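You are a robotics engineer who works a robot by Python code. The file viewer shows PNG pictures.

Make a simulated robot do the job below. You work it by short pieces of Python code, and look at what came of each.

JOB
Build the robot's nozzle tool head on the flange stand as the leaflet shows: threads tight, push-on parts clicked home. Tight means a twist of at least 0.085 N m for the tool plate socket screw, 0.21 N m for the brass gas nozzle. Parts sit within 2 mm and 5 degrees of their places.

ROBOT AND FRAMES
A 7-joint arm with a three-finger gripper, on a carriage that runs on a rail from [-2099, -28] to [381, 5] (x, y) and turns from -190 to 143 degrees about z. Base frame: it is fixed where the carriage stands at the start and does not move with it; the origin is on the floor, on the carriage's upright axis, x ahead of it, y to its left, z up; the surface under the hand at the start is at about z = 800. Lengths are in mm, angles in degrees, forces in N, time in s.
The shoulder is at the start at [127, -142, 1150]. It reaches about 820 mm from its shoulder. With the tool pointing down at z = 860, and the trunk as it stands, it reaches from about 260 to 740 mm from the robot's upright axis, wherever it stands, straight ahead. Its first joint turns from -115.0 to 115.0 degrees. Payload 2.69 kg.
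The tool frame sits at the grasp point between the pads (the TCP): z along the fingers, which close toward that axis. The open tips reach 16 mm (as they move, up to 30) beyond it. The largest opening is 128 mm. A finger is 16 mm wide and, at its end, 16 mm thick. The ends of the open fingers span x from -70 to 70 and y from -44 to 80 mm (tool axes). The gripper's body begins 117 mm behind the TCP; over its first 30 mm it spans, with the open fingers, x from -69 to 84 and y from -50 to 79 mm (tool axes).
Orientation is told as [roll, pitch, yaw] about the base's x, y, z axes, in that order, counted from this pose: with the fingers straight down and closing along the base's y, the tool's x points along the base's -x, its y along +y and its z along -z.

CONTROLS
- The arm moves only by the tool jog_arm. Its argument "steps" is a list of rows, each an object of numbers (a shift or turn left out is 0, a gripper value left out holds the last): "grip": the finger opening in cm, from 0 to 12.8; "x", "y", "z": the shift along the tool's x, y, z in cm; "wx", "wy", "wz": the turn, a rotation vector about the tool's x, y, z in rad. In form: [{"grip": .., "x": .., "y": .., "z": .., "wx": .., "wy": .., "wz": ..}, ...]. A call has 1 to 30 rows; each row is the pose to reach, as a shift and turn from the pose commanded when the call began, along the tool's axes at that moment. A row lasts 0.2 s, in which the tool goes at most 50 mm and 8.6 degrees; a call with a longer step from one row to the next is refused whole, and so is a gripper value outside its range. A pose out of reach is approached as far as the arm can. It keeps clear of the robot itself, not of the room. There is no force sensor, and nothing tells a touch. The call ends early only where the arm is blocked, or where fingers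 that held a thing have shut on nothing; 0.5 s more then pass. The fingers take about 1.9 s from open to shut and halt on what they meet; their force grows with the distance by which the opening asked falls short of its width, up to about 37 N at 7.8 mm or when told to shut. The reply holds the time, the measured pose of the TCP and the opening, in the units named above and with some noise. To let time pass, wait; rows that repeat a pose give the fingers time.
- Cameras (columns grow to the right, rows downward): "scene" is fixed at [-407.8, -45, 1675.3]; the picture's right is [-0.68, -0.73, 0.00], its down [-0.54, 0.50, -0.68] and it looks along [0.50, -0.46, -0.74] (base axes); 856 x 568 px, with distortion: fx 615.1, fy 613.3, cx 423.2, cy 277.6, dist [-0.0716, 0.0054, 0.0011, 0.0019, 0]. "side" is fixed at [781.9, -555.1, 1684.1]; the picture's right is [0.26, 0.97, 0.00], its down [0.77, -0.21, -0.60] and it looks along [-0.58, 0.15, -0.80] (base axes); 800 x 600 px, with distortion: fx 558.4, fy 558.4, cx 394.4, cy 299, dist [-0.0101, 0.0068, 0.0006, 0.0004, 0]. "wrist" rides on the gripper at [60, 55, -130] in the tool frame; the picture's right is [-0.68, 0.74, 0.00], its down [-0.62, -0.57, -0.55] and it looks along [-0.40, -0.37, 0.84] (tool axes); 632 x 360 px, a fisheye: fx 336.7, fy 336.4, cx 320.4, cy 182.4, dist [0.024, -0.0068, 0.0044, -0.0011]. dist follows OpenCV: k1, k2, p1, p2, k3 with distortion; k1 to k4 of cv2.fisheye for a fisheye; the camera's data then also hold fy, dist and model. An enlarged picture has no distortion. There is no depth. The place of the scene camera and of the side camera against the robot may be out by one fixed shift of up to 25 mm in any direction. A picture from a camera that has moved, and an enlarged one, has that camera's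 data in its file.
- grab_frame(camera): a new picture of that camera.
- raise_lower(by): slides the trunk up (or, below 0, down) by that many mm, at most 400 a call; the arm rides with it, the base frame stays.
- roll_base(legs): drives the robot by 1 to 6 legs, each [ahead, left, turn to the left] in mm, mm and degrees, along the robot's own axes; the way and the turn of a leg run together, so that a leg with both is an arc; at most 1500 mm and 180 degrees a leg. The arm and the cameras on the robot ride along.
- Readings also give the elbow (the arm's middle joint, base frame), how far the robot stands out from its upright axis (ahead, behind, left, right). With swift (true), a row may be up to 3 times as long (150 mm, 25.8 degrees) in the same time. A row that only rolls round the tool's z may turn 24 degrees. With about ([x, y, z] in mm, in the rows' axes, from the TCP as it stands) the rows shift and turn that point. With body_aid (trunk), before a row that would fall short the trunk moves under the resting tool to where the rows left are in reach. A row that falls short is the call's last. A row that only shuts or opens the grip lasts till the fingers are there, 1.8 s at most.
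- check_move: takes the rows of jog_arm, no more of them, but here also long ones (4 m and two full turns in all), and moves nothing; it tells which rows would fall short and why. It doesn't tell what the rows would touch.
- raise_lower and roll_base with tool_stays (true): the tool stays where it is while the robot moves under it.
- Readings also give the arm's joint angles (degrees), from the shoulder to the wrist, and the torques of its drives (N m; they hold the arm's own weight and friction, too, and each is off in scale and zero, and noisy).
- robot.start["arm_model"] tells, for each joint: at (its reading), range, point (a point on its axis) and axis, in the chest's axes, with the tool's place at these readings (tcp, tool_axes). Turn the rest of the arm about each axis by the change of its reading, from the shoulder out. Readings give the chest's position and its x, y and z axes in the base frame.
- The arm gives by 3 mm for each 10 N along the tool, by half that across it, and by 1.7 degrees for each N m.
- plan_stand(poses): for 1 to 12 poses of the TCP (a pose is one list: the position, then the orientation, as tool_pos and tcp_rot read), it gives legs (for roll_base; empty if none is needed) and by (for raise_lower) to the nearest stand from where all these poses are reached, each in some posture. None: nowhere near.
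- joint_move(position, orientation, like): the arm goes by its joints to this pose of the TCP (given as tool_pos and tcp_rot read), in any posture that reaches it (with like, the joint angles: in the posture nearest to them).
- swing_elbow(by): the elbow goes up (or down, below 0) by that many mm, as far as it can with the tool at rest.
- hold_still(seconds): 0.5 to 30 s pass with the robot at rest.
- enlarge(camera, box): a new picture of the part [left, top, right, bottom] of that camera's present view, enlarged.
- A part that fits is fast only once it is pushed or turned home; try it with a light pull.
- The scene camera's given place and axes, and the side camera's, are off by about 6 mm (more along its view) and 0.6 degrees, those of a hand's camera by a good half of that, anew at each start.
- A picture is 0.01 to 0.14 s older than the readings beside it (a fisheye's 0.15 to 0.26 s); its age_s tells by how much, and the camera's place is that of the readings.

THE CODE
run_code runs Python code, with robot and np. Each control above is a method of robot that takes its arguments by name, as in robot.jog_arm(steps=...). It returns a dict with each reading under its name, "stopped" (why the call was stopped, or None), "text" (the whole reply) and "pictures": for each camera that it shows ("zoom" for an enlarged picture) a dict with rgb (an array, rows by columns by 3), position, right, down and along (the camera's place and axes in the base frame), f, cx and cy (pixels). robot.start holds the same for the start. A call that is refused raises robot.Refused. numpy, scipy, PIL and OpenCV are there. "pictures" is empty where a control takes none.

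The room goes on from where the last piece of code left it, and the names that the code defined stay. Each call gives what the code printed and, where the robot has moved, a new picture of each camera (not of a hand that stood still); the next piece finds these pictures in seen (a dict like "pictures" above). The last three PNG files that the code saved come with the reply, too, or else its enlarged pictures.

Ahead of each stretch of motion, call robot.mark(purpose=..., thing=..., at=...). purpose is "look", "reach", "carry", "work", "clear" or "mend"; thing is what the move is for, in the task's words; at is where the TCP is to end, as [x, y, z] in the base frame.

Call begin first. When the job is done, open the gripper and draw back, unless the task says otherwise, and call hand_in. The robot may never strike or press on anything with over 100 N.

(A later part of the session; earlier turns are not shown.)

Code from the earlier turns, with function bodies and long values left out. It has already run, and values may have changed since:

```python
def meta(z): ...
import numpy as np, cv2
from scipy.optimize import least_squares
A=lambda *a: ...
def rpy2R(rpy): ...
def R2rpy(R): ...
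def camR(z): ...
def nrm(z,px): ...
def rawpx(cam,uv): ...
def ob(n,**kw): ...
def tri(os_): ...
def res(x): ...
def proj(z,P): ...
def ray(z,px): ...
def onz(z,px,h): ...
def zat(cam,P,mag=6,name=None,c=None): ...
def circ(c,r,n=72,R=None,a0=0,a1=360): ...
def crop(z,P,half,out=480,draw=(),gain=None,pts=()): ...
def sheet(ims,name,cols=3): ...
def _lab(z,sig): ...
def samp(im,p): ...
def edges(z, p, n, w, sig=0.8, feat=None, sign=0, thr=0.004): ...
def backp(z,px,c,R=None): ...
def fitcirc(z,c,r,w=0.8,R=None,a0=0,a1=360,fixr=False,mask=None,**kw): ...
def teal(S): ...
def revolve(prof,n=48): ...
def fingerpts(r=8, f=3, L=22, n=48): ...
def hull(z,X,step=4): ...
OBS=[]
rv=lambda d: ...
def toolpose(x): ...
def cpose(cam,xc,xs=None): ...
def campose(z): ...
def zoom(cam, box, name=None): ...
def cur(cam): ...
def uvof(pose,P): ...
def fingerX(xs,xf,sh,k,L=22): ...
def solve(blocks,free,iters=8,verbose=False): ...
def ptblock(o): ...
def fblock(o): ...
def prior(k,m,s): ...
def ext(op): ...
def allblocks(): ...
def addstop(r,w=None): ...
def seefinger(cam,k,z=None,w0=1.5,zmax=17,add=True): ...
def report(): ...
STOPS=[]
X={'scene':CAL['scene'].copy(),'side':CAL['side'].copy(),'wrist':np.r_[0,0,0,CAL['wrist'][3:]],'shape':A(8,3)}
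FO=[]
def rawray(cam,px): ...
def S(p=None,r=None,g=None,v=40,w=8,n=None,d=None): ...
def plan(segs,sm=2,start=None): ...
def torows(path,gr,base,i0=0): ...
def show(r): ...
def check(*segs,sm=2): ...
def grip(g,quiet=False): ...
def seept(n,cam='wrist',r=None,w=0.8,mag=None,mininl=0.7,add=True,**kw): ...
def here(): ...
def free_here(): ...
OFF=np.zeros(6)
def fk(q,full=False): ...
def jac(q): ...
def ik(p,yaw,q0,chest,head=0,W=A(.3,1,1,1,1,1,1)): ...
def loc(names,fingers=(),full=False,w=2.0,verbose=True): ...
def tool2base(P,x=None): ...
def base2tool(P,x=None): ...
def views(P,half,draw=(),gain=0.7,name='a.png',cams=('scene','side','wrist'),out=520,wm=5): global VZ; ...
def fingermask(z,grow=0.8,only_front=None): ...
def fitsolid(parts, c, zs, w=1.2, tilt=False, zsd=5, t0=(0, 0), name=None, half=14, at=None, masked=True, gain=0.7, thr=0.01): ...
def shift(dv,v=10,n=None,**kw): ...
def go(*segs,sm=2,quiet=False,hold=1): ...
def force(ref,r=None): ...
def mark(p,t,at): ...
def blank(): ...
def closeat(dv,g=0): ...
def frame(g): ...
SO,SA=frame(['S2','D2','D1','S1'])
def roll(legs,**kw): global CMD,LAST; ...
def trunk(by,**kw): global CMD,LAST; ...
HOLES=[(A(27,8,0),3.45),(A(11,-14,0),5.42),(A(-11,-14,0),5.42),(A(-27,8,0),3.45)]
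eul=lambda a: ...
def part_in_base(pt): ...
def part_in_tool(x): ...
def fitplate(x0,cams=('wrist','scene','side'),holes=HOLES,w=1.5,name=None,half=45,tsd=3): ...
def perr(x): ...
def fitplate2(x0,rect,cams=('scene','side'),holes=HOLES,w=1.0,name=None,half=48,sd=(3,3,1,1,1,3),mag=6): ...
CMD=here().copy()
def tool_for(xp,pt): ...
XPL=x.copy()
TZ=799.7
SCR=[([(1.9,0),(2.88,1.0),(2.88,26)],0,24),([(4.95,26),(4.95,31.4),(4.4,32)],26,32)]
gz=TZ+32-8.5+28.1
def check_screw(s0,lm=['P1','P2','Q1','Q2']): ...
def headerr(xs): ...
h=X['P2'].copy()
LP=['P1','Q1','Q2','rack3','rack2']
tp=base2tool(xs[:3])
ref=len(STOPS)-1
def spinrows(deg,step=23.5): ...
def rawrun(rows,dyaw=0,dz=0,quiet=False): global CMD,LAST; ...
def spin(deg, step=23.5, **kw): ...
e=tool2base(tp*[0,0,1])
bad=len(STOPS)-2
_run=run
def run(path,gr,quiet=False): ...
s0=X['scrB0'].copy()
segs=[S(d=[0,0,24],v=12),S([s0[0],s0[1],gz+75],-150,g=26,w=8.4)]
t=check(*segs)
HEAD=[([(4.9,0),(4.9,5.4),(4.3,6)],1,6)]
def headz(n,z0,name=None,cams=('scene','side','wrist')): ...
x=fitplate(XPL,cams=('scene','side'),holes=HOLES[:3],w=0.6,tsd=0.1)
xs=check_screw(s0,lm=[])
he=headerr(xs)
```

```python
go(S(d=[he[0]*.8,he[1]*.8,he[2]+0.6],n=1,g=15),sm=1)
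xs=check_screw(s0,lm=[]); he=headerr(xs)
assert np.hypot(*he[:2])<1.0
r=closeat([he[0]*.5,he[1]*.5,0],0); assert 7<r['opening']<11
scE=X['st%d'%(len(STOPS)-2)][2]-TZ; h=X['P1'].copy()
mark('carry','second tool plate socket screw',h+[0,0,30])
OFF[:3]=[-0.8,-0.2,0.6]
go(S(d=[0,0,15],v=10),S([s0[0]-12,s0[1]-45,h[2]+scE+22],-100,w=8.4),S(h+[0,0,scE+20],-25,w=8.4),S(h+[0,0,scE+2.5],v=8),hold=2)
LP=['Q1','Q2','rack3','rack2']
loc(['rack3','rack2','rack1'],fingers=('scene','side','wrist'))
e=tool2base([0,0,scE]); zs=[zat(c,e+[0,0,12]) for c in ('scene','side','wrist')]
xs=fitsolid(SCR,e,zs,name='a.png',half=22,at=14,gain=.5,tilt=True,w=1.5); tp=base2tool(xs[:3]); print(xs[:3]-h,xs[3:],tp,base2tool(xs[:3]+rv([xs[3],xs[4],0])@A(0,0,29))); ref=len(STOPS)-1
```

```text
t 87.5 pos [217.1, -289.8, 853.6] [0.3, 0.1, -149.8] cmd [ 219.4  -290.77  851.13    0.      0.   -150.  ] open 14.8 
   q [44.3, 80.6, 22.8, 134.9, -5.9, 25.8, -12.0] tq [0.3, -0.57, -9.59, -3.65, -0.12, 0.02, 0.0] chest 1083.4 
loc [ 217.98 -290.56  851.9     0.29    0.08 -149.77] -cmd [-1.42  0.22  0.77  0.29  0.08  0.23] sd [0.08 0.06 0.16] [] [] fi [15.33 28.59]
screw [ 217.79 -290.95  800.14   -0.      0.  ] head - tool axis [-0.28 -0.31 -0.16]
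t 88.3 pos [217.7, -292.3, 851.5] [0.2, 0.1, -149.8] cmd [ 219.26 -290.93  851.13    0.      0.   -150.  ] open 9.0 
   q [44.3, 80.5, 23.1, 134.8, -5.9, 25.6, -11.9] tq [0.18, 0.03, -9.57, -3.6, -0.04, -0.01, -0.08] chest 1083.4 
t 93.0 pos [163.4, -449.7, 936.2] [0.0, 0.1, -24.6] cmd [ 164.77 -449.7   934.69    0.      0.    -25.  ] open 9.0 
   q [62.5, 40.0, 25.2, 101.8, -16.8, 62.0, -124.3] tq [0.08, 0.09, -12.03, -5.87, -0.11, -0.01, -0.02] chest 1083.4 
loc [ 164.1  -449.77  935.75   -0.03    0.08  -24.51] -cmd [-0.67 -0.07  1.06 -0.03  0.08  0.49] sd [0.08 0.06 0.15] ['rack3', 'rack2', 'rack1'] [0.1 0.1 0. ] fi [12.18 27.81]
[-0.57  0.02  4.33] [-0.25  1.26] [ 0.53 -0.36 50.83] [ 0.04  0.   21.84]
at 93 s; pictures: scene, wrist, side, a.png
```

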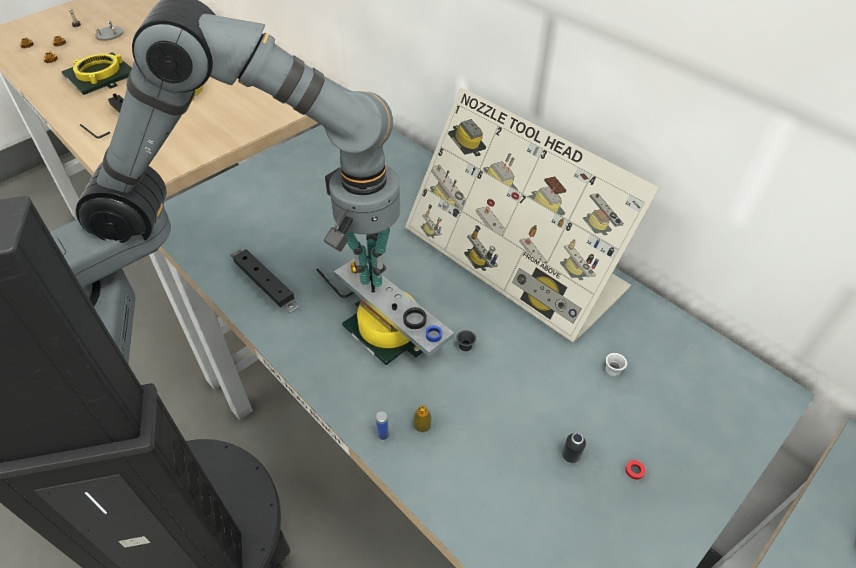

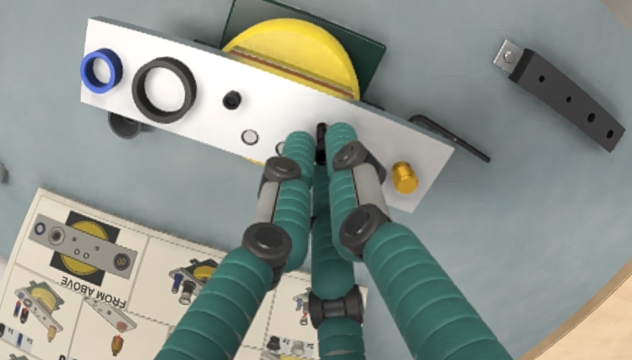

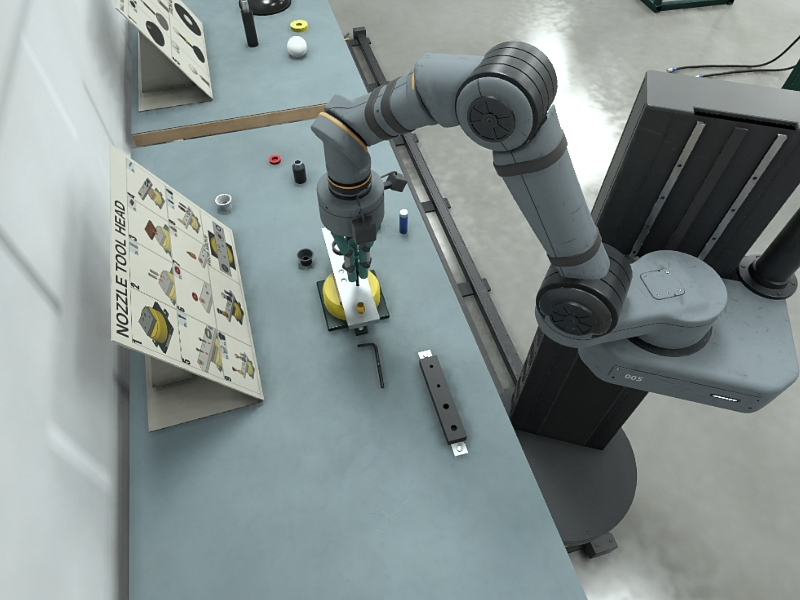

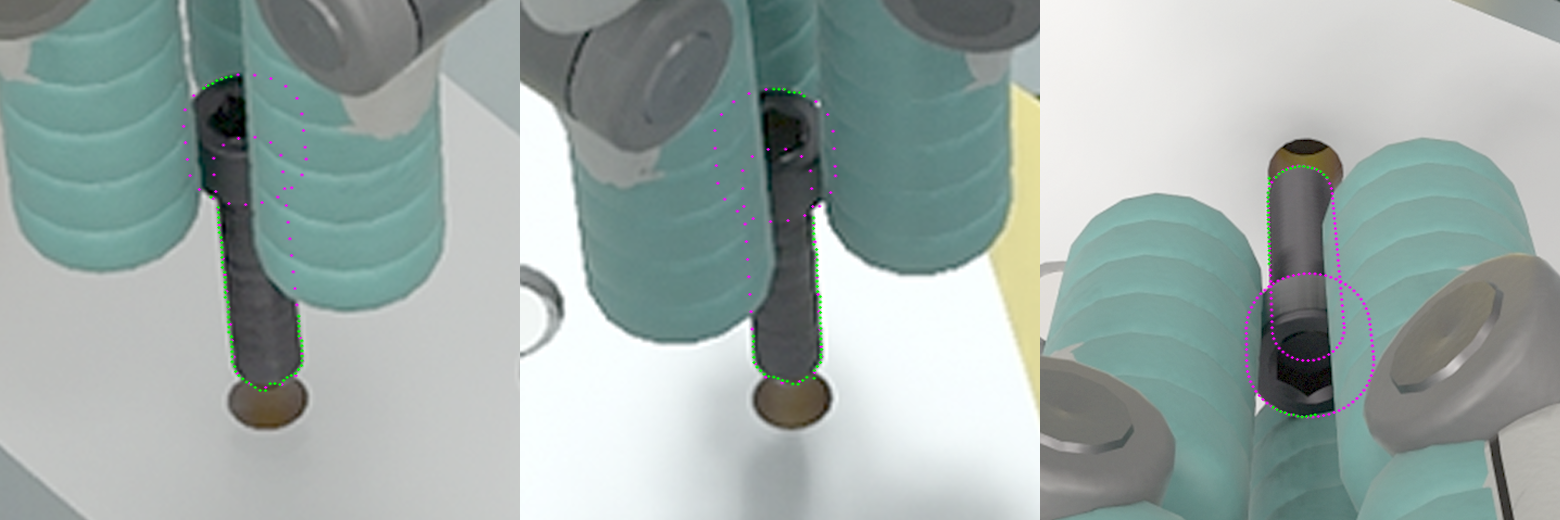

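```python
LR=['rack3','rack2','rack1']; ALL=('scene','side','wrist')
go(S(d=[0.45,0,-3.2],n=1),S(d=[0,0,-7],n=3),sm=1)
loc(LR,fingers=ALL); e=tool2base(tp); F=force(ref); print('tip',e-h,F)
assert (e-h)[2]<-4.5
c=tool2base(tp*[.6,.6,1])-h
go(S(d=[-c[0]*.8,-c[1]*.8+.1,-3],n=1),S(d=[0,0,-(21.25+1.2+(e-h)[2])+3],n=5),sm=1)
loc(LR,fingers=ALL); e=tool2base(tp); F=force(ref); print('tip',e-h,F)
assert (e-h)[2]<-20.5
mark('work','second tool plate socket screw',h+[0,0,29])
spin(290); loc([],fingers=ALL); print('tip',tool2base(tp)-h)
e=tool2base(tp*[0,0,1])
views(h+[0,0,6],16,draw=[circ(e+[0,0,31.4],4.95,30),circ(h,3.45,16)],gain=.5)
```

```text
t 94.3 pos [164.2, -449.2, 925.9] [0.0, 0.1, -24.6] cmd [ 165.22 -449.7   924.49    0.      0.    -25.  ] open 9.0 
   q [62.0, 40.6, 26.3, 102.8, -16.0, 59.4, -123.6] tq [-0.02, 0.12, -12.15, -5.57, -0.07, 0.02, -0.07] chest 1083.4 
loc [ 164.11 -449.44  925.46   -0.      0.11  -24.55] -cmd [-1.11  0.25  0.98 -0.    0.11  0.45] sd [0.08 0.06 0.15] ['rack3', 'rack2', 'rack1'] [0.1 0.1 0. ] fi [12.14 27.87]
tip [-0.58  0.39 -5.96] [-0.22 -0.05  0.06]
t 96.0 pos [163.3, -450.0, 909.7] [-0.1, 0.2, -24.6] cmd [ 165.48 -449.94  908.      0.      0.    -25.  ] open 9.0 
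   q [61.4, 41.3, 28.1, 104.0, -15.0, 55.7, -122.5] tq [-0.52, -0.61, -11.11, -4.74, 0.23, 0.48, -0.11] chest 1083.4 
loc [ 164.11 -449.95  909.75   -0.1     0.2   -24.58] -cmd [-1.37 -0.01  1.75 -0.1   0.2   0.42] sd [0.08 0.06 0.15] ['rack3', 'rack2', 'rack1'] [0.2 0.1 0.1] fi [12.2  27.77]
tip [ -0.69  -0.17 -21.67] [-2.26 -0.22  1.88]
t 99.2 pos [164.2, -449.1, 909.1] [-0.1, 0.3, 45.3] cmd [ 165.48 -449.94  908.      0.      0.   -315.  ] open 9.0 
   q [33.8, 74.7, 39.6, 82.4, -18.6, 67.9, 157.8] tq [0.08, -0.04, -14.39, -6.02, -0.07, 0.05, -0.04] chest 1083.4 
loc [ 164.04 -449.84  908.91   -0.06    0.25 -314.64] -cmd [-1.44  0.1   0.91 -0.06  0.25  0.36] sd [0.08 0.06 0.17] [] [] fi [12.19 27.75]
tip [ -0.17  -0.76 -22.51]
at 99 s; pictures: scene, wrist, side, a.png
```

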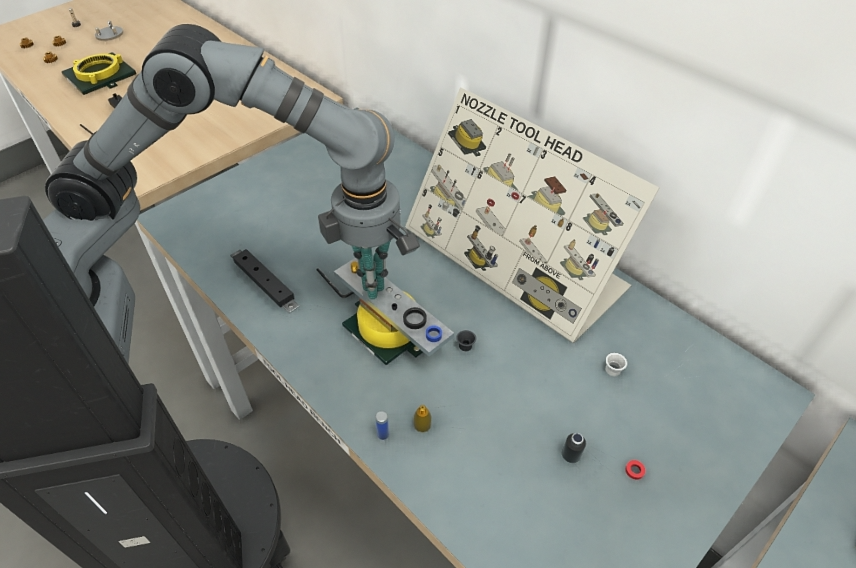

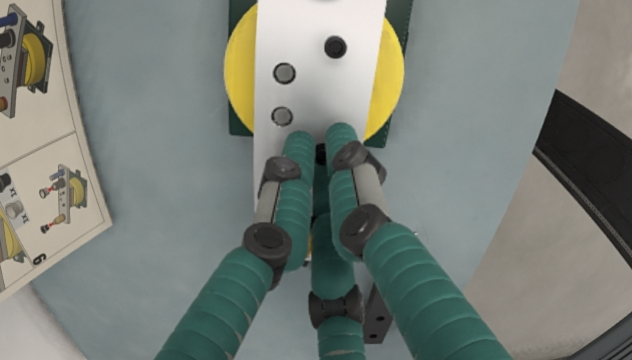

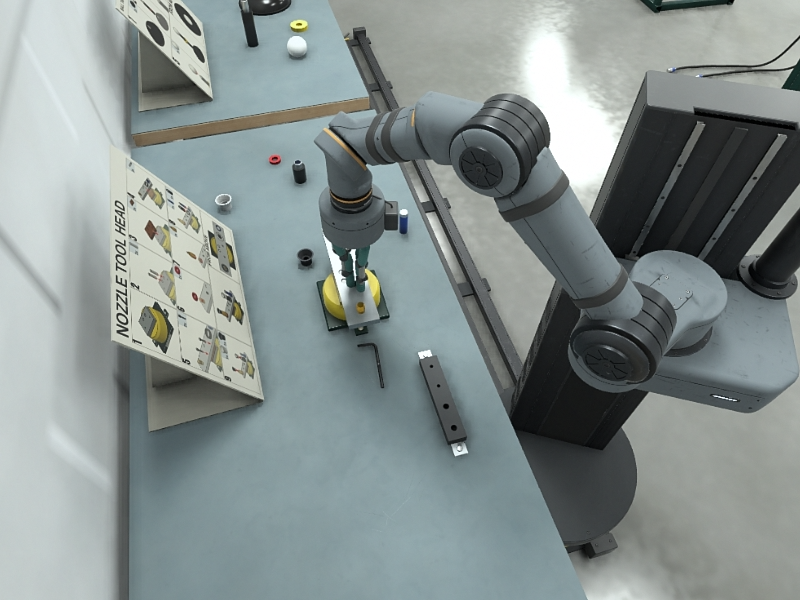

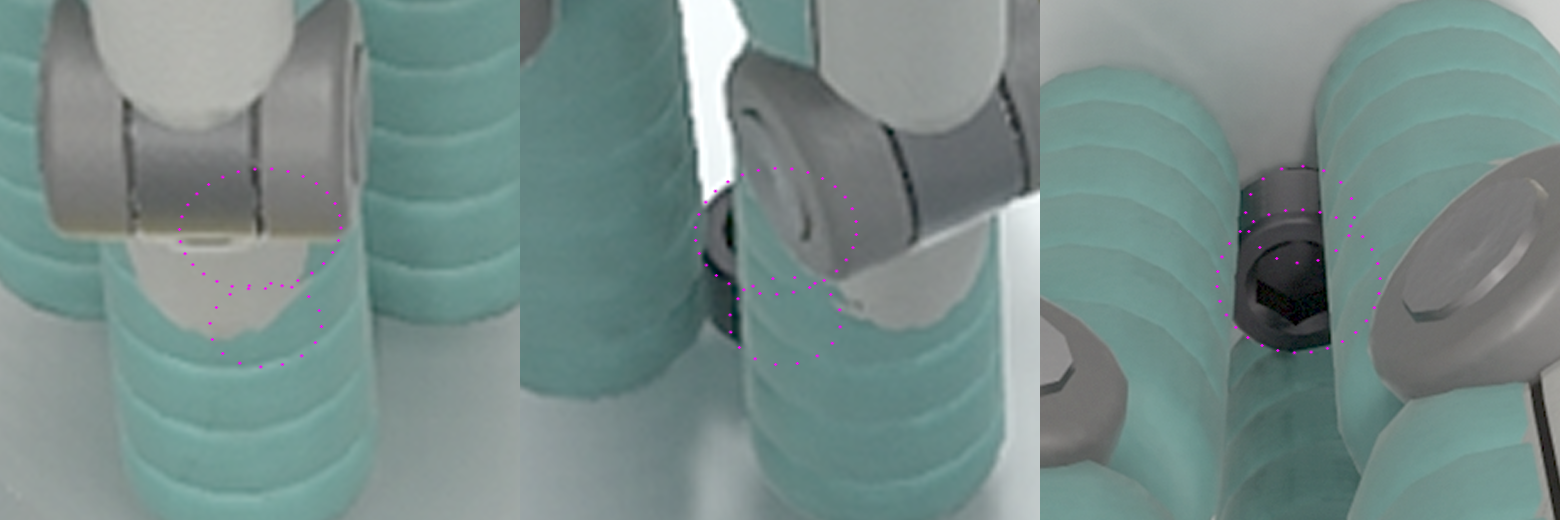

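```python
def back(deg,dz,op=17,lift=0):
    z=-dz/10; rows=[{'z':z},{'z':z,'grip':op/10}] if abs(dz)>0.05 else [{'grip':op/10}]
    if abs(dz)<=0.05: z=0; dz=0
    zl=z-lift/10
    if lift: rows+=[{'z':zl}]
    rows+=[{'z':zl,'wz':float(-np.radians(a))} for a in spinrows(deg)]
    w=rows[-1]['wz']
    if lift: rows+=[{'z':z-0.2,'wz':w},{'z':z,'wz':w}]
    return rawrun(rows,deg,dz)
def turn(deg,step=23.5,push=0.0):
    rows=[{'grip':0.0}]+([{'z':push/10}] if push else [])+[{'z':push/10,'wz':float(np.radians(a))} for a in spinrows(deg,step)]
    return rawrun(rows,-deg,-push)
def gapview(n,gap,nm='a.png'):
    return headz(n,gap,name=nm,cams=('scene','side'))[2]-X[n][2]
print(robot.check_move(steps=[{'wz':float(-np.radians(a))} for a in spinrows(315)])['text'])
back(315,1.3); loc([],fingers=('scene','side')); print('tips over plate when shut',here()[2]-28-h[2])
gap=gapview('P1',3.4,'b.png')
turn(315); 
back(315,0); loc([],fingers=('scene','side')); print('tips over plate when shut',here()[2]-28-h[2])
gap=gapview('P1',gap-0.87)
```

```text
every row is in reach
t 103.2 pos [163.6, -449.6, 910.5] [-0.2, -0.1, 0.5] cmd [ 165.48 -449.94  909.3     0.      0.      0.  ] open 17.2 
   q [64.6, 37.3, 27.3, 105.6, -14.2, 54.9, -146.9] tq [-0.3, 0.72, -12.23, -5.18, 0.03, -0.06, -0.02] chest 1083.4 
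loc [ 164.25 -450.06  909.39   -0.21   -0.07    0.5 ] -cmd [-1.23 -0.12  0.09 -0.21 -0.07  0.5 ] sd [0.07 0.06 0.59] [] [] fi [16.6  28.47]
tips over plate when shut 0.7973183420630221
head underside - P1 [ 0.03 -0.15  3.14]
t 107.7 pos [164.9, -449.8, 908.8] [0.1, 0.1, 45.0] cmd [ 165.48 -449.94  909.3     0.      0.   -315.  ] open 9.6 
   q [33.7, 74.7, 39.6, 82.3, -18.8, 68.0, 158.3] tq [-0.95, -1.61, -16.08, -7.15, 0.64, 0.47, -0.02] chest 1083.4 
t 111.5 pos [164.7, -450.4, 910.2] [0.0, 0.1, 0.5] cmd [ 165.48 -449.94  909.3     0.      0.      0.  ] open 17.5 
   q [64.6, 36.9, 27.2, 105.5, -14.8, 55.1, -146.3] tq [0.48, 0.06, -11.73, -5.15, 0.04, -0.1, -0.11] chest 1083.4 
loc [ 164.76 -450.04  910.1     0.07    0.14    0.49] -cmd [-0.72 -0.1   0.8   0.07  0.14  0.49] sd [0.08 0.06 0.59] [] [] fi [16.68 28.62]
tips over plate when shut 1.5066210507383175
head underside - P1 [ 0.03 -0.19  2.35]
at 112 s; pictures: scene, wrist, side, b.png, a.png
```

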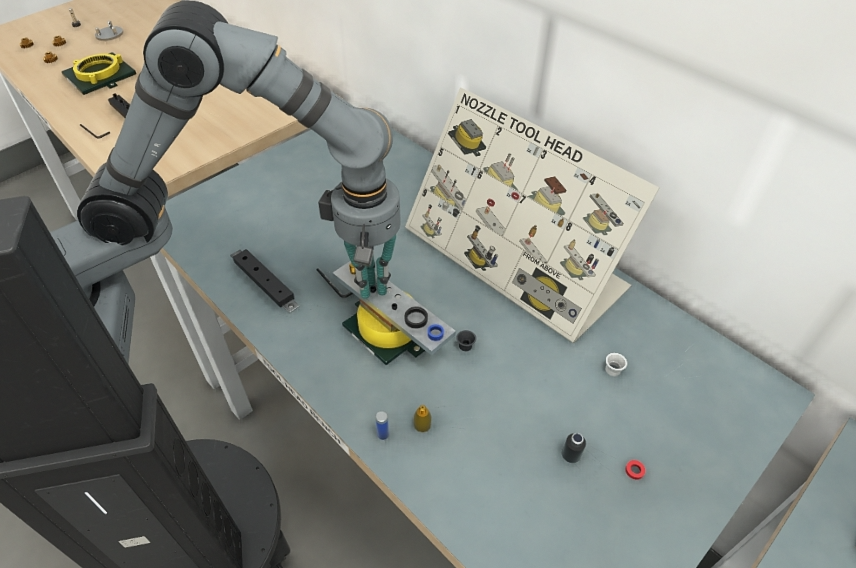

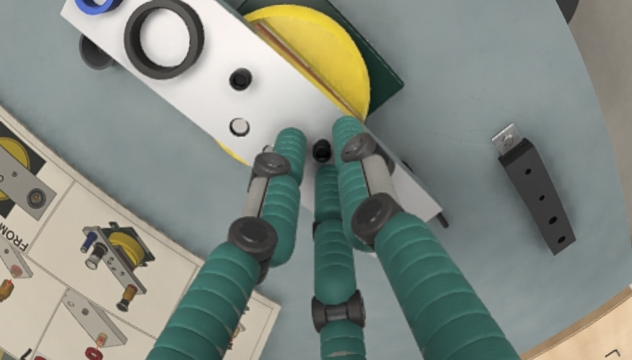

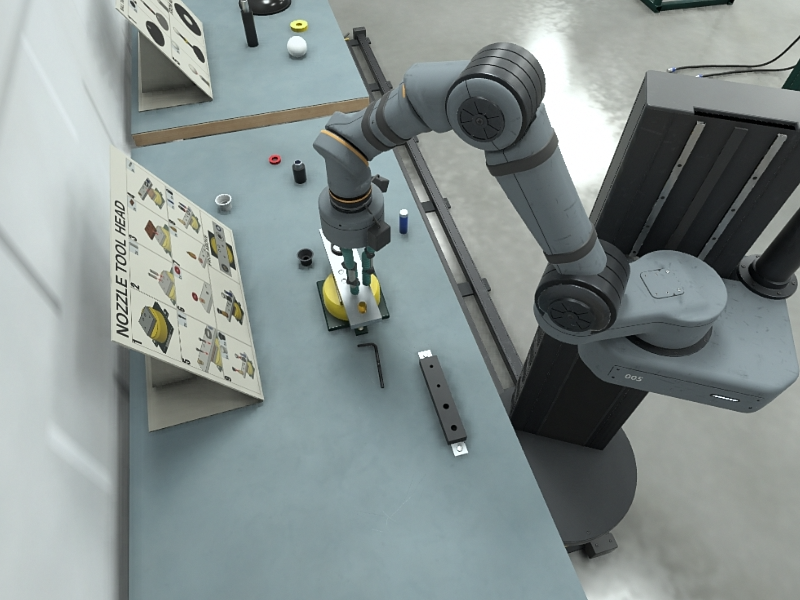

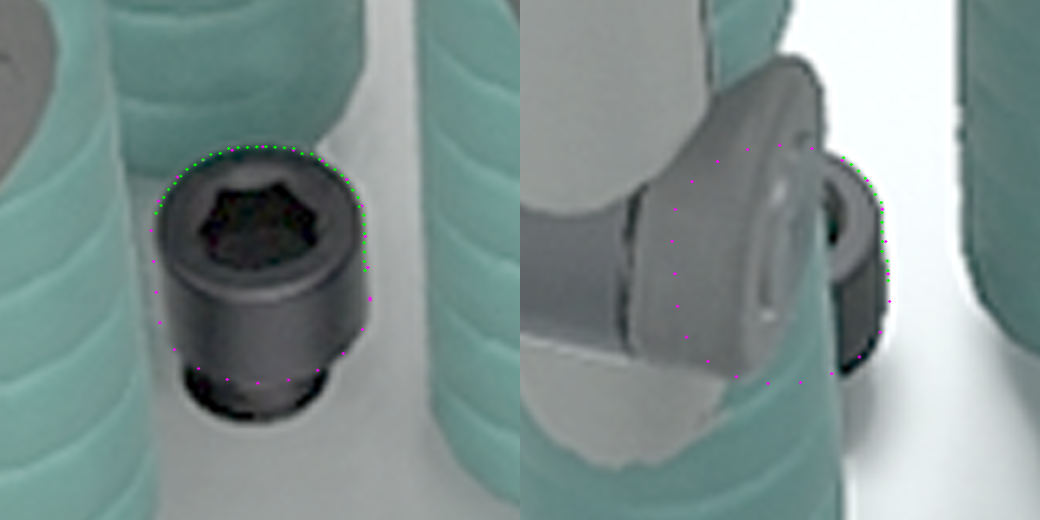

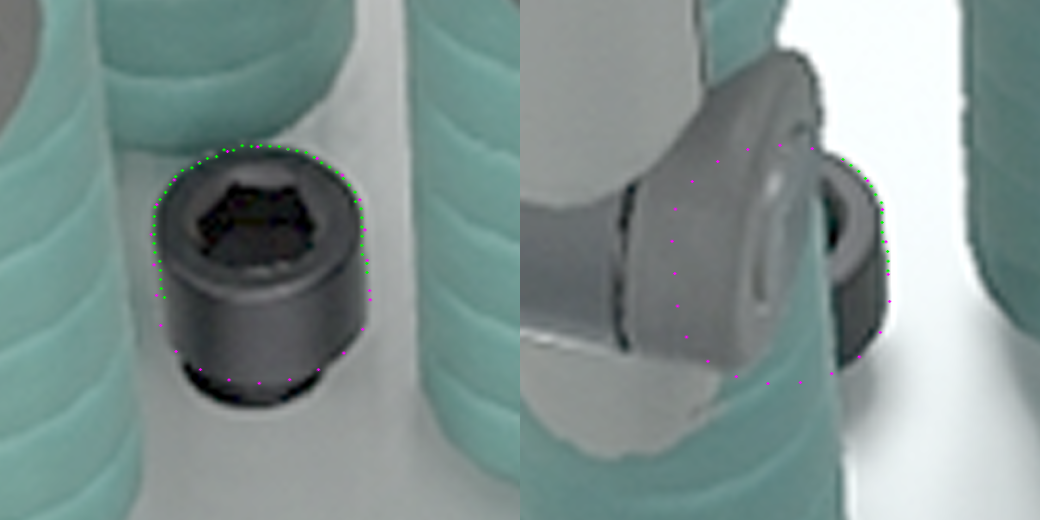

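```python
def platepose(x0=None,name='a.png',w=(3.0,1.2,0.6)):
    x=np.array(XPL if x0 is None else x0,float); x0=x.copy()
    zs=[zat(c,x[:3]+eul(x[3:])@A(u,0,0)) for c in ('scene','side') for u in (-85,70)]
    cs=np.array([[-130,-28,0],[110,-28,0],[110,28,0],[-130,28,0]],float)
    for ww in w:
        E=[];R=eul(x[3:])
        for z in zs:
            fm=fingermask(z,3); o,Rc=campose(z); sc=z['f']/((x[:3]-o)@Rc[:,2])
            for i in range(4):
                a,b=cs[i],cs[(i+1)%4]; L=a+np.linspace(.02,.98,int(np.linalg.norm(b-a)/2))[:,None]*(b-a); p=proj(z,x[:3]+L@R.T); t=p[-1]-p[0]; n=np.tile(A(t[1],-t[0])/np.linalg.norm(t),(len(p),1))
                e,ok,s_=edges(z,p,n,max(1.5,sc*ww),thr=0.015); ok&=fm(p)
                if ok.sum()>5: E.append((z,L[ok],e[ok],n[ok]))
        fn=lambda x:np.r_[np.concatenate([((proj(z,x[:3]+L@eul(x[3:]).T)-e)*n).sum(1)/(ww*1.5) for z,L,e,n in E]),(x-x0)/[1,1,.02,.01,.01,3]]
        x=least_squares(fn,x,loss='cauchy').x
    print('plate',perr(x))
    if name: sheet([crop(z,onz(z,(428,290),x[2]),70,out=480,gain=.8,pts=[e for zz,L,e,n in E if zz is z],draw=[x[:3]+cs@eul(x[3:]).T]) for z in zs],name,2)
    return x
xp=platepose(XPL+[0,0,0,0,0,1])
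```

```text
plate [-0.18  0.04 21.38  0.16  0.01  2.07]
at 112 s; pictures: a.png
```

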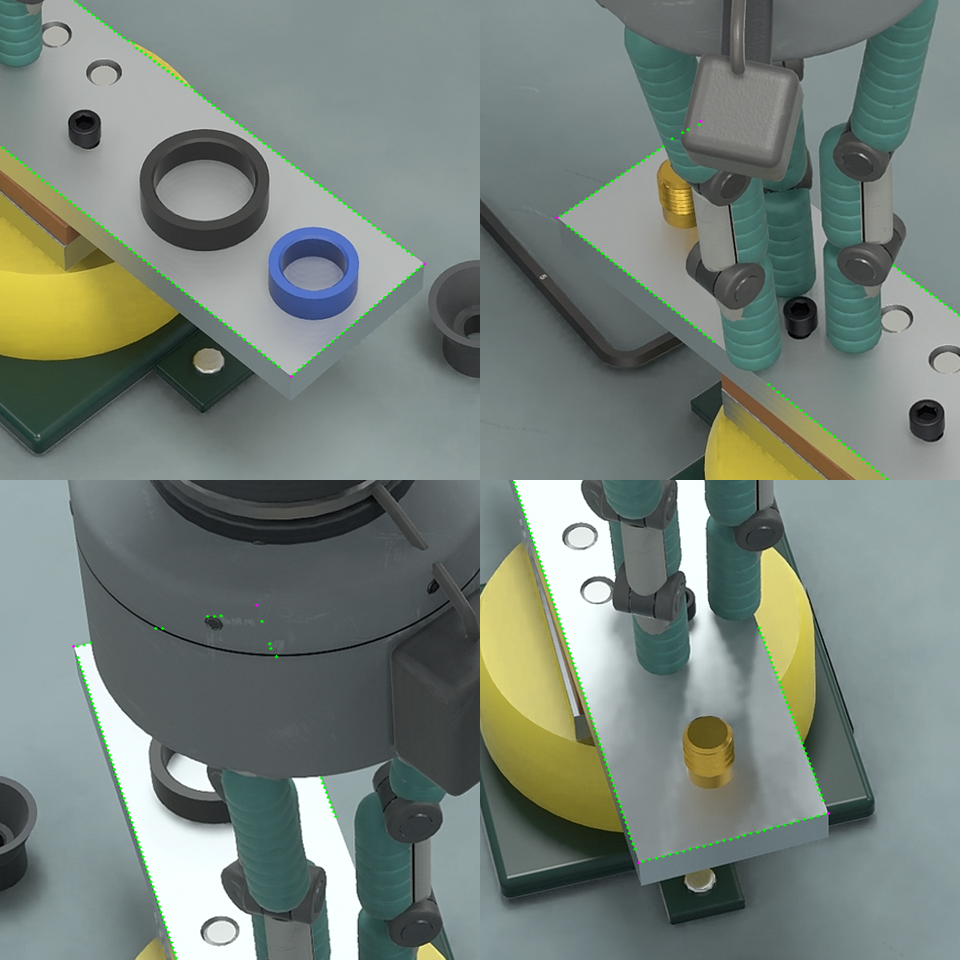

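```python
turn(315); back(325,0.6); loc([],fingers=ALL); print('tips over plate when shut',here()[2]-28-h[2]); gap=gapview('P1',gap-0.87)
turn(325); back(315.3,0); loc([],fingers=ALL); print('tips over plate when shut',here()[2]-28-h[2]); gap=gapview('P1',gap-0.9)
xp=platepose(xp,name=None)
```

```text
t 116.4 pos [164.9, -450.5, 909.9] [0.0, 0.1, 45.1] cmd [ 165.48 -449.94  909.3     0.      0.   -315.  ] open 9.1 
   q [33.9, 74.7, 39.5, 82.4, -18.6, 68.0, 157.9] tq [-0.2, -0.07, -17.03, -7.15, 0.13, -0.06, -0.11] chest 1083.3 
t 121.0 pos [163.4, -448.9, 911.2] [-0.1, -0.1, 10.1] cmd [ 165.48 -449.94  909.9     0.      0.     10.  ] open 17.4 
   q [66.0, 35.2, 26.9, 106.1, -14.4, 54.9, -155.7] tq [-0.19, 0.46, -11.81, -5.24, 0.0, -0.1, -0.02] chest 1083.4 
loc [ 164.73 -450.23  910.72   -0.08   -0.07   10.11] -cmd [-0.75 -0.29  0.83 -0.08 -0.07  0.11] sd [0.07 0.06 0.14] [] [] fi [16.66 28.82]
tips over plate when shut 2.1315887526338884
head underside - P1 [-0.   -0.1   1.44]
t 125.3 pos [165.2, -449.3, 909.3] [0.0, 0.1, 45.0] cmd [ 165.48 -449.94  909.9     0.      0.   -315.  ] open 9.1 
   q [33.7, 74.8, 39.5, 82.4, -18.7, 67.9, 158.2] tq [-1.18, -0.89, -14.75, -5.89, 0.47, 0.79, -0.04] chest 1083.4 
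t 129.1 pos [163.6, -450.1, 910.9] [-0.3, 0.2, 0.7] cmd [ 165.48 -449.94  909.9     0.      0.      0.3 ] open 17.7 
   q [64.7, 37.1, 26.9, 105.9, -14.4, 54.8, -147.0] tq [0.3, -0.32, -11.68, -5.3, -0.02, 0.01, -0.1] chest 1083.4 
loc [ 164.57 -449.78  910.75   -0.25    0.17    0.71] -cmd [-0.91  0.17  0.85 -0.25  0.17  0.41] sd [0.08 0.07 0.15] [] [] fi [16.7  28.79]
tips over plate when shut 2.154351936279909
head underside - P1 [-0.03 -0.17  0.48]
plate [-0.14 -0.04 21.27  0.15  0.01  2.04]
at 129 s; pictures: scene, wrist, side, a.png
```

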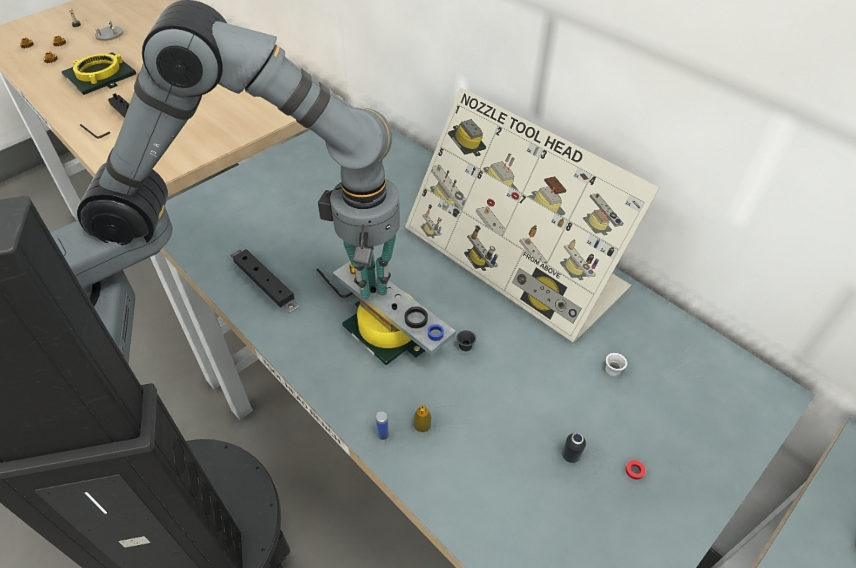

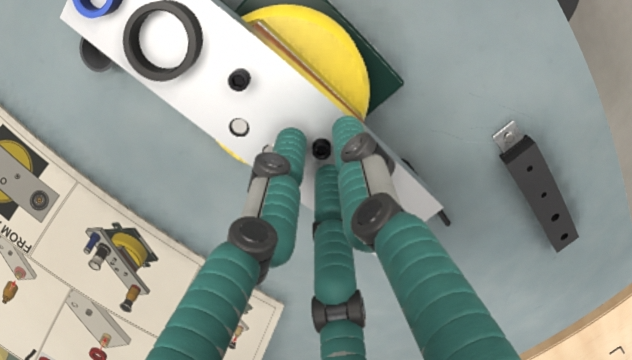

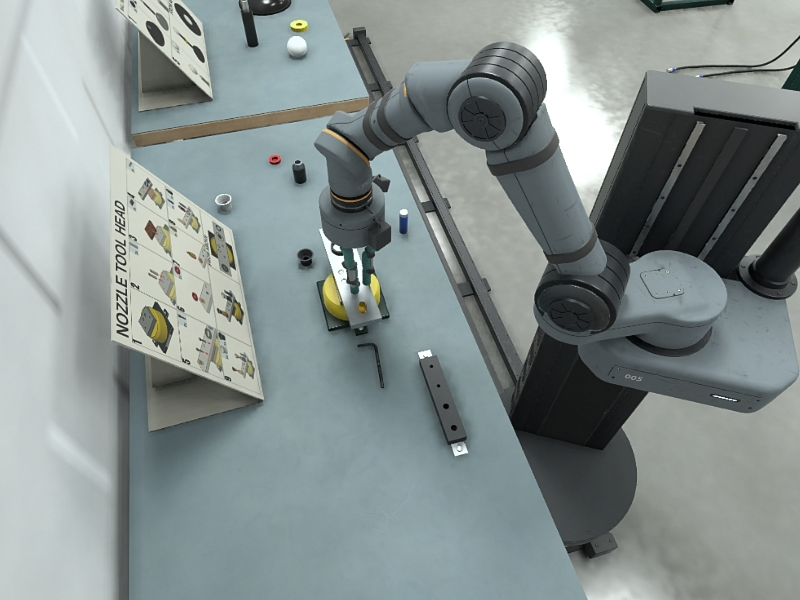

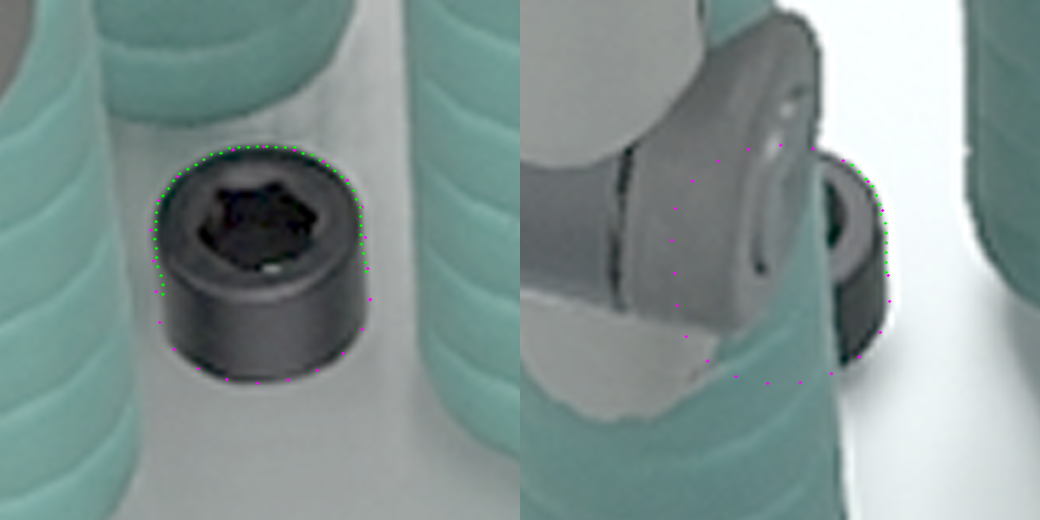

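```python
OFF[:]=here()-CMD; OFF[3:5]=0; OFF[5]=0.3
RS=rv([0,0,SA]); g=SO+RS@A(10,-12,0); g[2]=899.5
mark('mend','tool plate',g)
go(S(d=[0,0,11],v=11),S(g+[0,0,22],SA,n=5,g=94),S(g+[0,0,20],n=1),S(g,v=10),sm=1)
loc(LR,fingers=ALL); dv=np.r_[g,0,0,SA]-here(); dv[2:5]=0; print(dv)
closeat(dv*.7,75)
xp=platepose(XPL,name=None)
if abs(perr(xp)[5])<0.5:
    grip(92); xp=platepose(xp)
```

```text
t 131.4 pos [147.5, -470.5, 900.1] [0.0, -0.1, 0.5] cmd [ 148.1  -470.29  898.65    0.      0.      0.47] open 94.0 
   q [66.5, 34.5, 32.3, 99.2, -15.0, 56.8, -146.4] tq [-0.25, 0.48, -13.13, -5.32, -0.01, -0.11, -0.04] chest 1083.4 
loc [ 148.03 -470.23  899.52   -0.02   -0.15    0.55] -cmd [-0.08  0.06  0.87 -0.02 -0.15  0.08] sd [0.07 0.06 0.13] ['rack3', 'rack2', 'rack1'] [0.2 0.  0.1] fi [55.02 25.46]
[-0.83  0.11  0.    0.    0.    0.22]
t 132.7 pos [146.8, -469.8, 900.8] [-0.1, 0.0, 1.2] cmd [ 147.52 -470.22  898.65    0.      0.      0.62] open 80.0 
   q [66.7, 34.3, 32.3, 99.0, -15.0, 56.8, -147.1] tq [-0.12, 0.26, -11.67, -3.87, 0.03, 0.54, -0.05] chest 1083.4 
plate [ 0.69 -0.12 21.25 -0.06 -0.03  0.28]
t 133.5 pos [147.4, -470.2, 899.6] [-0.1, -0.1, 1.2] cmd [ 147.52 -470.22  898.65    0.      0.      0.62] open 92.3 
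   q [66.7, 34.4, 32.3, 99.2, -15.0, 56.7, -147.0] tq [0.21, 0.13, -13.02, -5.46, -0.03, -0.08, -0.1] chest 1083.4 
plate [ 0.93  0.12 21.21 -0.06 -0.02  0.38]
at 134 s; pictures: scene, wrist, side, a.png
```

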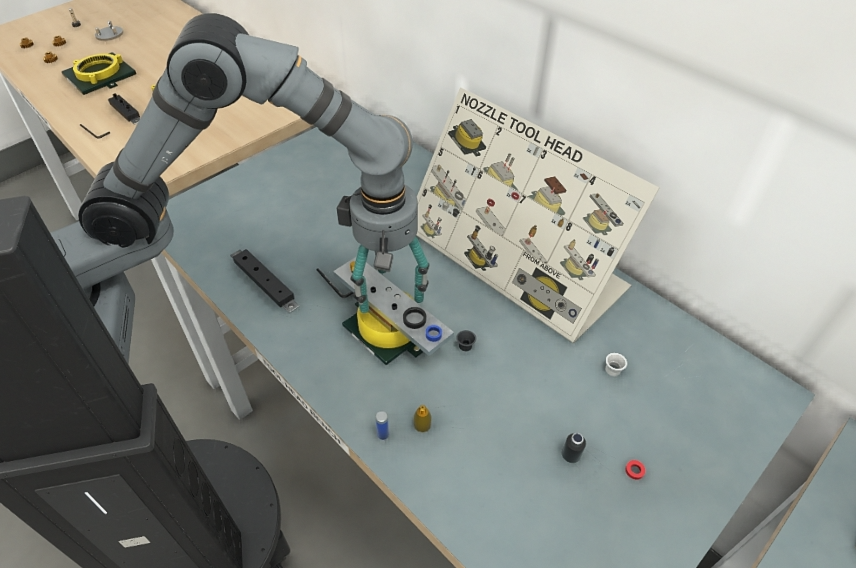

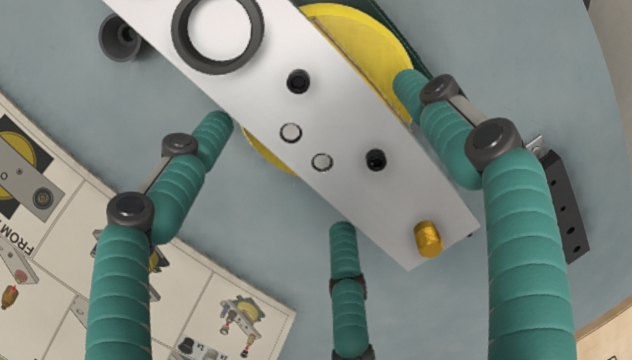

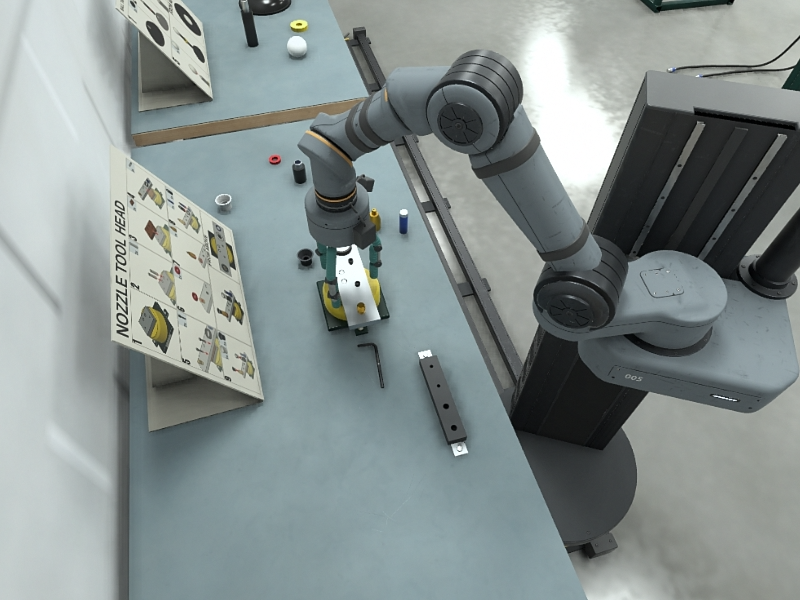

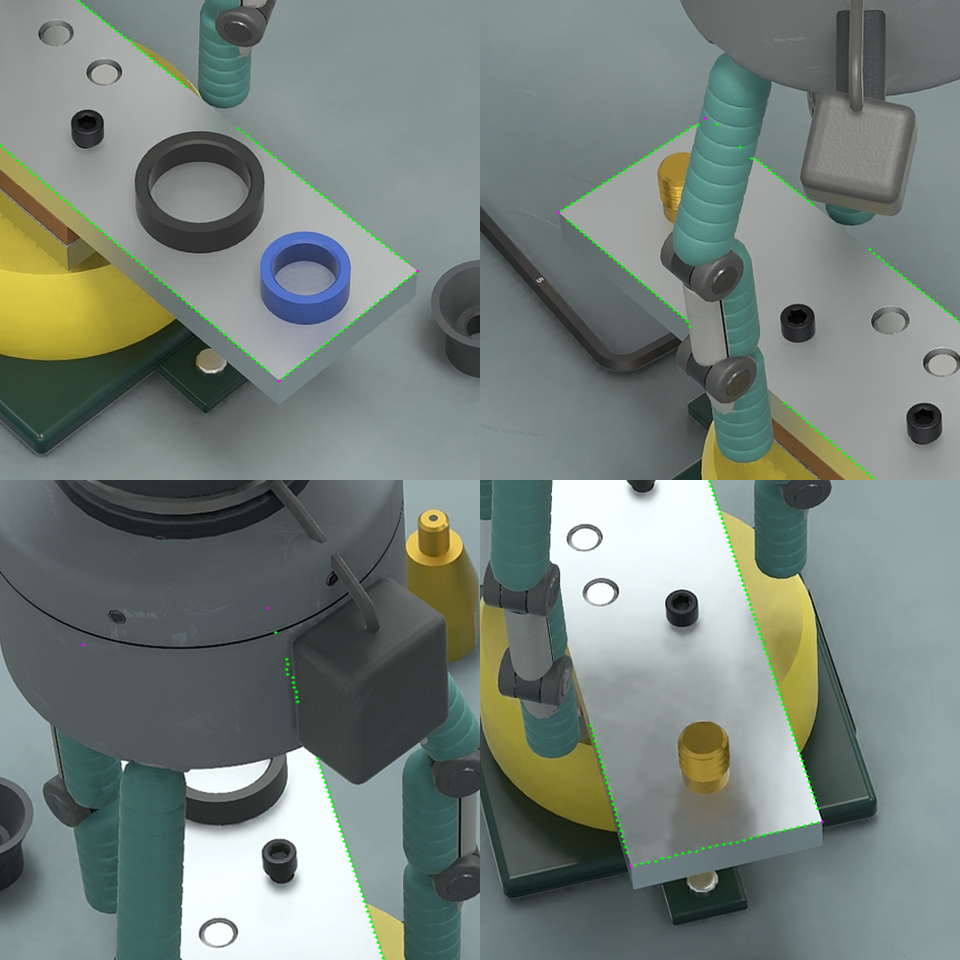

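```python
XPL2=xp.copy()
def hexang(top,keep=None):
    z=zat('wrist',top); p,R=toolpose(here()); t=np.radians(np.arange(0,360,2.)); best=None
    ct=base2tool(top); f=fitcirc(z,tool2base([0,0,ct[2]])-[0,0,.6],4.9,w=.5,mask=fingermask(z,.3,only_front=top),fixr=True)
    c=(f['c']+[0,0,.6]) if f and np.linalg.norm(f['c'][:2]-top[:2])<.8 else top
    im=_lab(z,1.0); fm=fingermask(z,.3,only_front=top); sc=[]
    for a in np.arange(0,60,1.):
        r=2.55/np.cos((t-np.radians(a))%(np.pi/3)-np.pi/6); u=np.c_[np.cos(t),np.sin(t),0*t]@R.T; b=[]
        for dx in (-.2,0,.2):
            for dy in (-.2,0,.2):
                pi,po_=proj(z,c+[dx,dy,0]+u*(r-.15)[:,None]),proj(z,c+[dx,dy,0]+u*(r+.15)[:,None])
                if a==0 and not b: m=fm(po_)
                b.append((samp(im,po_).sum(1)-samp(im,pi).sum(1))[m].mean())
        sc.append(max(b))
    if keep is not None: keep.append(crop(z,c,7,out=300,gain=.4))
    return int(np.argmax(sc))
h=X['P1'].copy()+[0,-0.15,0]; OFF[:3]=[-0.7,0,0.85]
mark('work','second tool plate socket screw',h+[0,0,29.4])
go(S(d=[0,0,21],v=12),S(h+[0,0,41],8,n=6,g=16),S(h+[0,0,39],n=1),S(h+[0,0,29.6],v=5),sm=1)
loc(LR,fingers=ALL); print('tips over plate when shut',here()[2]-28-h[2],here()[:2]-h[:2])
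ims=[]; print('hex',hexang(h+[0,0,6.5],ims))
turn(150); loc([],fingers=ALL); print('hex',hexang(h+[0,0,6.1],ims),'tips',here()[2]-28-h[2])
for i in range(3):
    spin(30,15); loc([],fingers=ALL,verbose=False); print('hex',hexang(h+[0,0,6],ims),'tips',here()[2]-28-h[2])
    if LAST['joint torques'][6]>0.12: break
sheet(ims,'a.png',5)
tq=np.array([s['r']['joint torques'][6] for s in STOPS[:-4]]); print(tq.mean(),tq.std())
```

```text
t 136.2 pos [164.6, -449.5, 910.6] [-0.3, -0.1, 7.8] cmd [ 164.67 -450.05  909.34    0.      0.      7.7 ] open 16.0 
   q [66.0, 35.4, 26.9, 106.2, -14.2, 54.5, -153.5] tq [0.12, 0.32, -12.05, -5.25, 0.01, -0.11, -0.05] chest 1083.4 
loc [ 164.   -450.26  910.42   -0.26   -0.14    7.83] -cmd [-0.67 -0.22  1.08 -0.26 -0.14  0.13] sd [0.07 0.06 0.14] ['rack3', 'rack2', 'rack1'] [0.6 0.1 0.2] fi [15.94 28.73]
tips over plate when shut 1.829953413204862 [ 0.03 -0.22]
hex 10
t 139.1 pos [164.0, -450.2, 909.5] [-0.2, 0.1, -142.1] cmd [ 164.67 -450.05  909.34    0.      0.   -142.3 ] open 9.4 
   q [49.3, 56.7, 32.7, 95.5, -16.4, 60.7, -10.0] tq [-0.21, 0.52, -13.78, -6.1, 0.06, -0.39, -0.01] chest 1083.5 
loc [ 163.96 -450.14  909.16   -0.13    0.11 -142.07] -cmd [-0.71 -0.1  -0.18 -0.13  0.11  0.23] sd [0.08 0.07 0.17] [] [] fi [12.23 27.67]
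hex 58 tips 0.5653861013727237
t 139.8 pos [164.0, -450.2, 909.4] [0.0, 0.0, -172.1] cmd [ 164.67 -450.05  909.34    0.      0.   -172.3 ] open 9.4 
   q [46.3, 60.3, 33.9, 93.3, -16.8, 61.8, 19.1] tq [-0.94, -0.65, -14.56, -7.2, 0.6, -0.26, 0.0] chest 1083.4 
hex 8 tips 0.5157906402652088
t 141.0 pos [163.9, -450.3, 909.4] [-0.2, 0.0, 158.0] cmd [ 164.67 -450.05  909.34    0.      0.   -202.3 ] open 8.8 
   q [43.7, 63.5, 35.1, 90.9, -17.3, 63.4, 48.0] tq [-0.34, 0.34, -16.21, -7.14, -0.02, -0.18, 0.01] chest 1083.3 
hex 7 tips 0.529989083357691
t 141.8 pos [164.0, -450.0, 909.7] [0.2, -0.1, 128.2] cmd [ 164.67 -450.05  909.34    0.      0.   -232.3 ] open 9.5 
   q [40.9, 66.8, 36.2, 88.7, -17.6, 64.4, 76.8] tq [0.62, -0.55, -15.43, -7.24, 0.12, -0.05, 0.19] chest 1082.7 
hex 51 tips 0.8514405713596034
-0.07315068493150685 0.04338034124324271
at 142 s; pictures: scene, wrist, side, a.png
```

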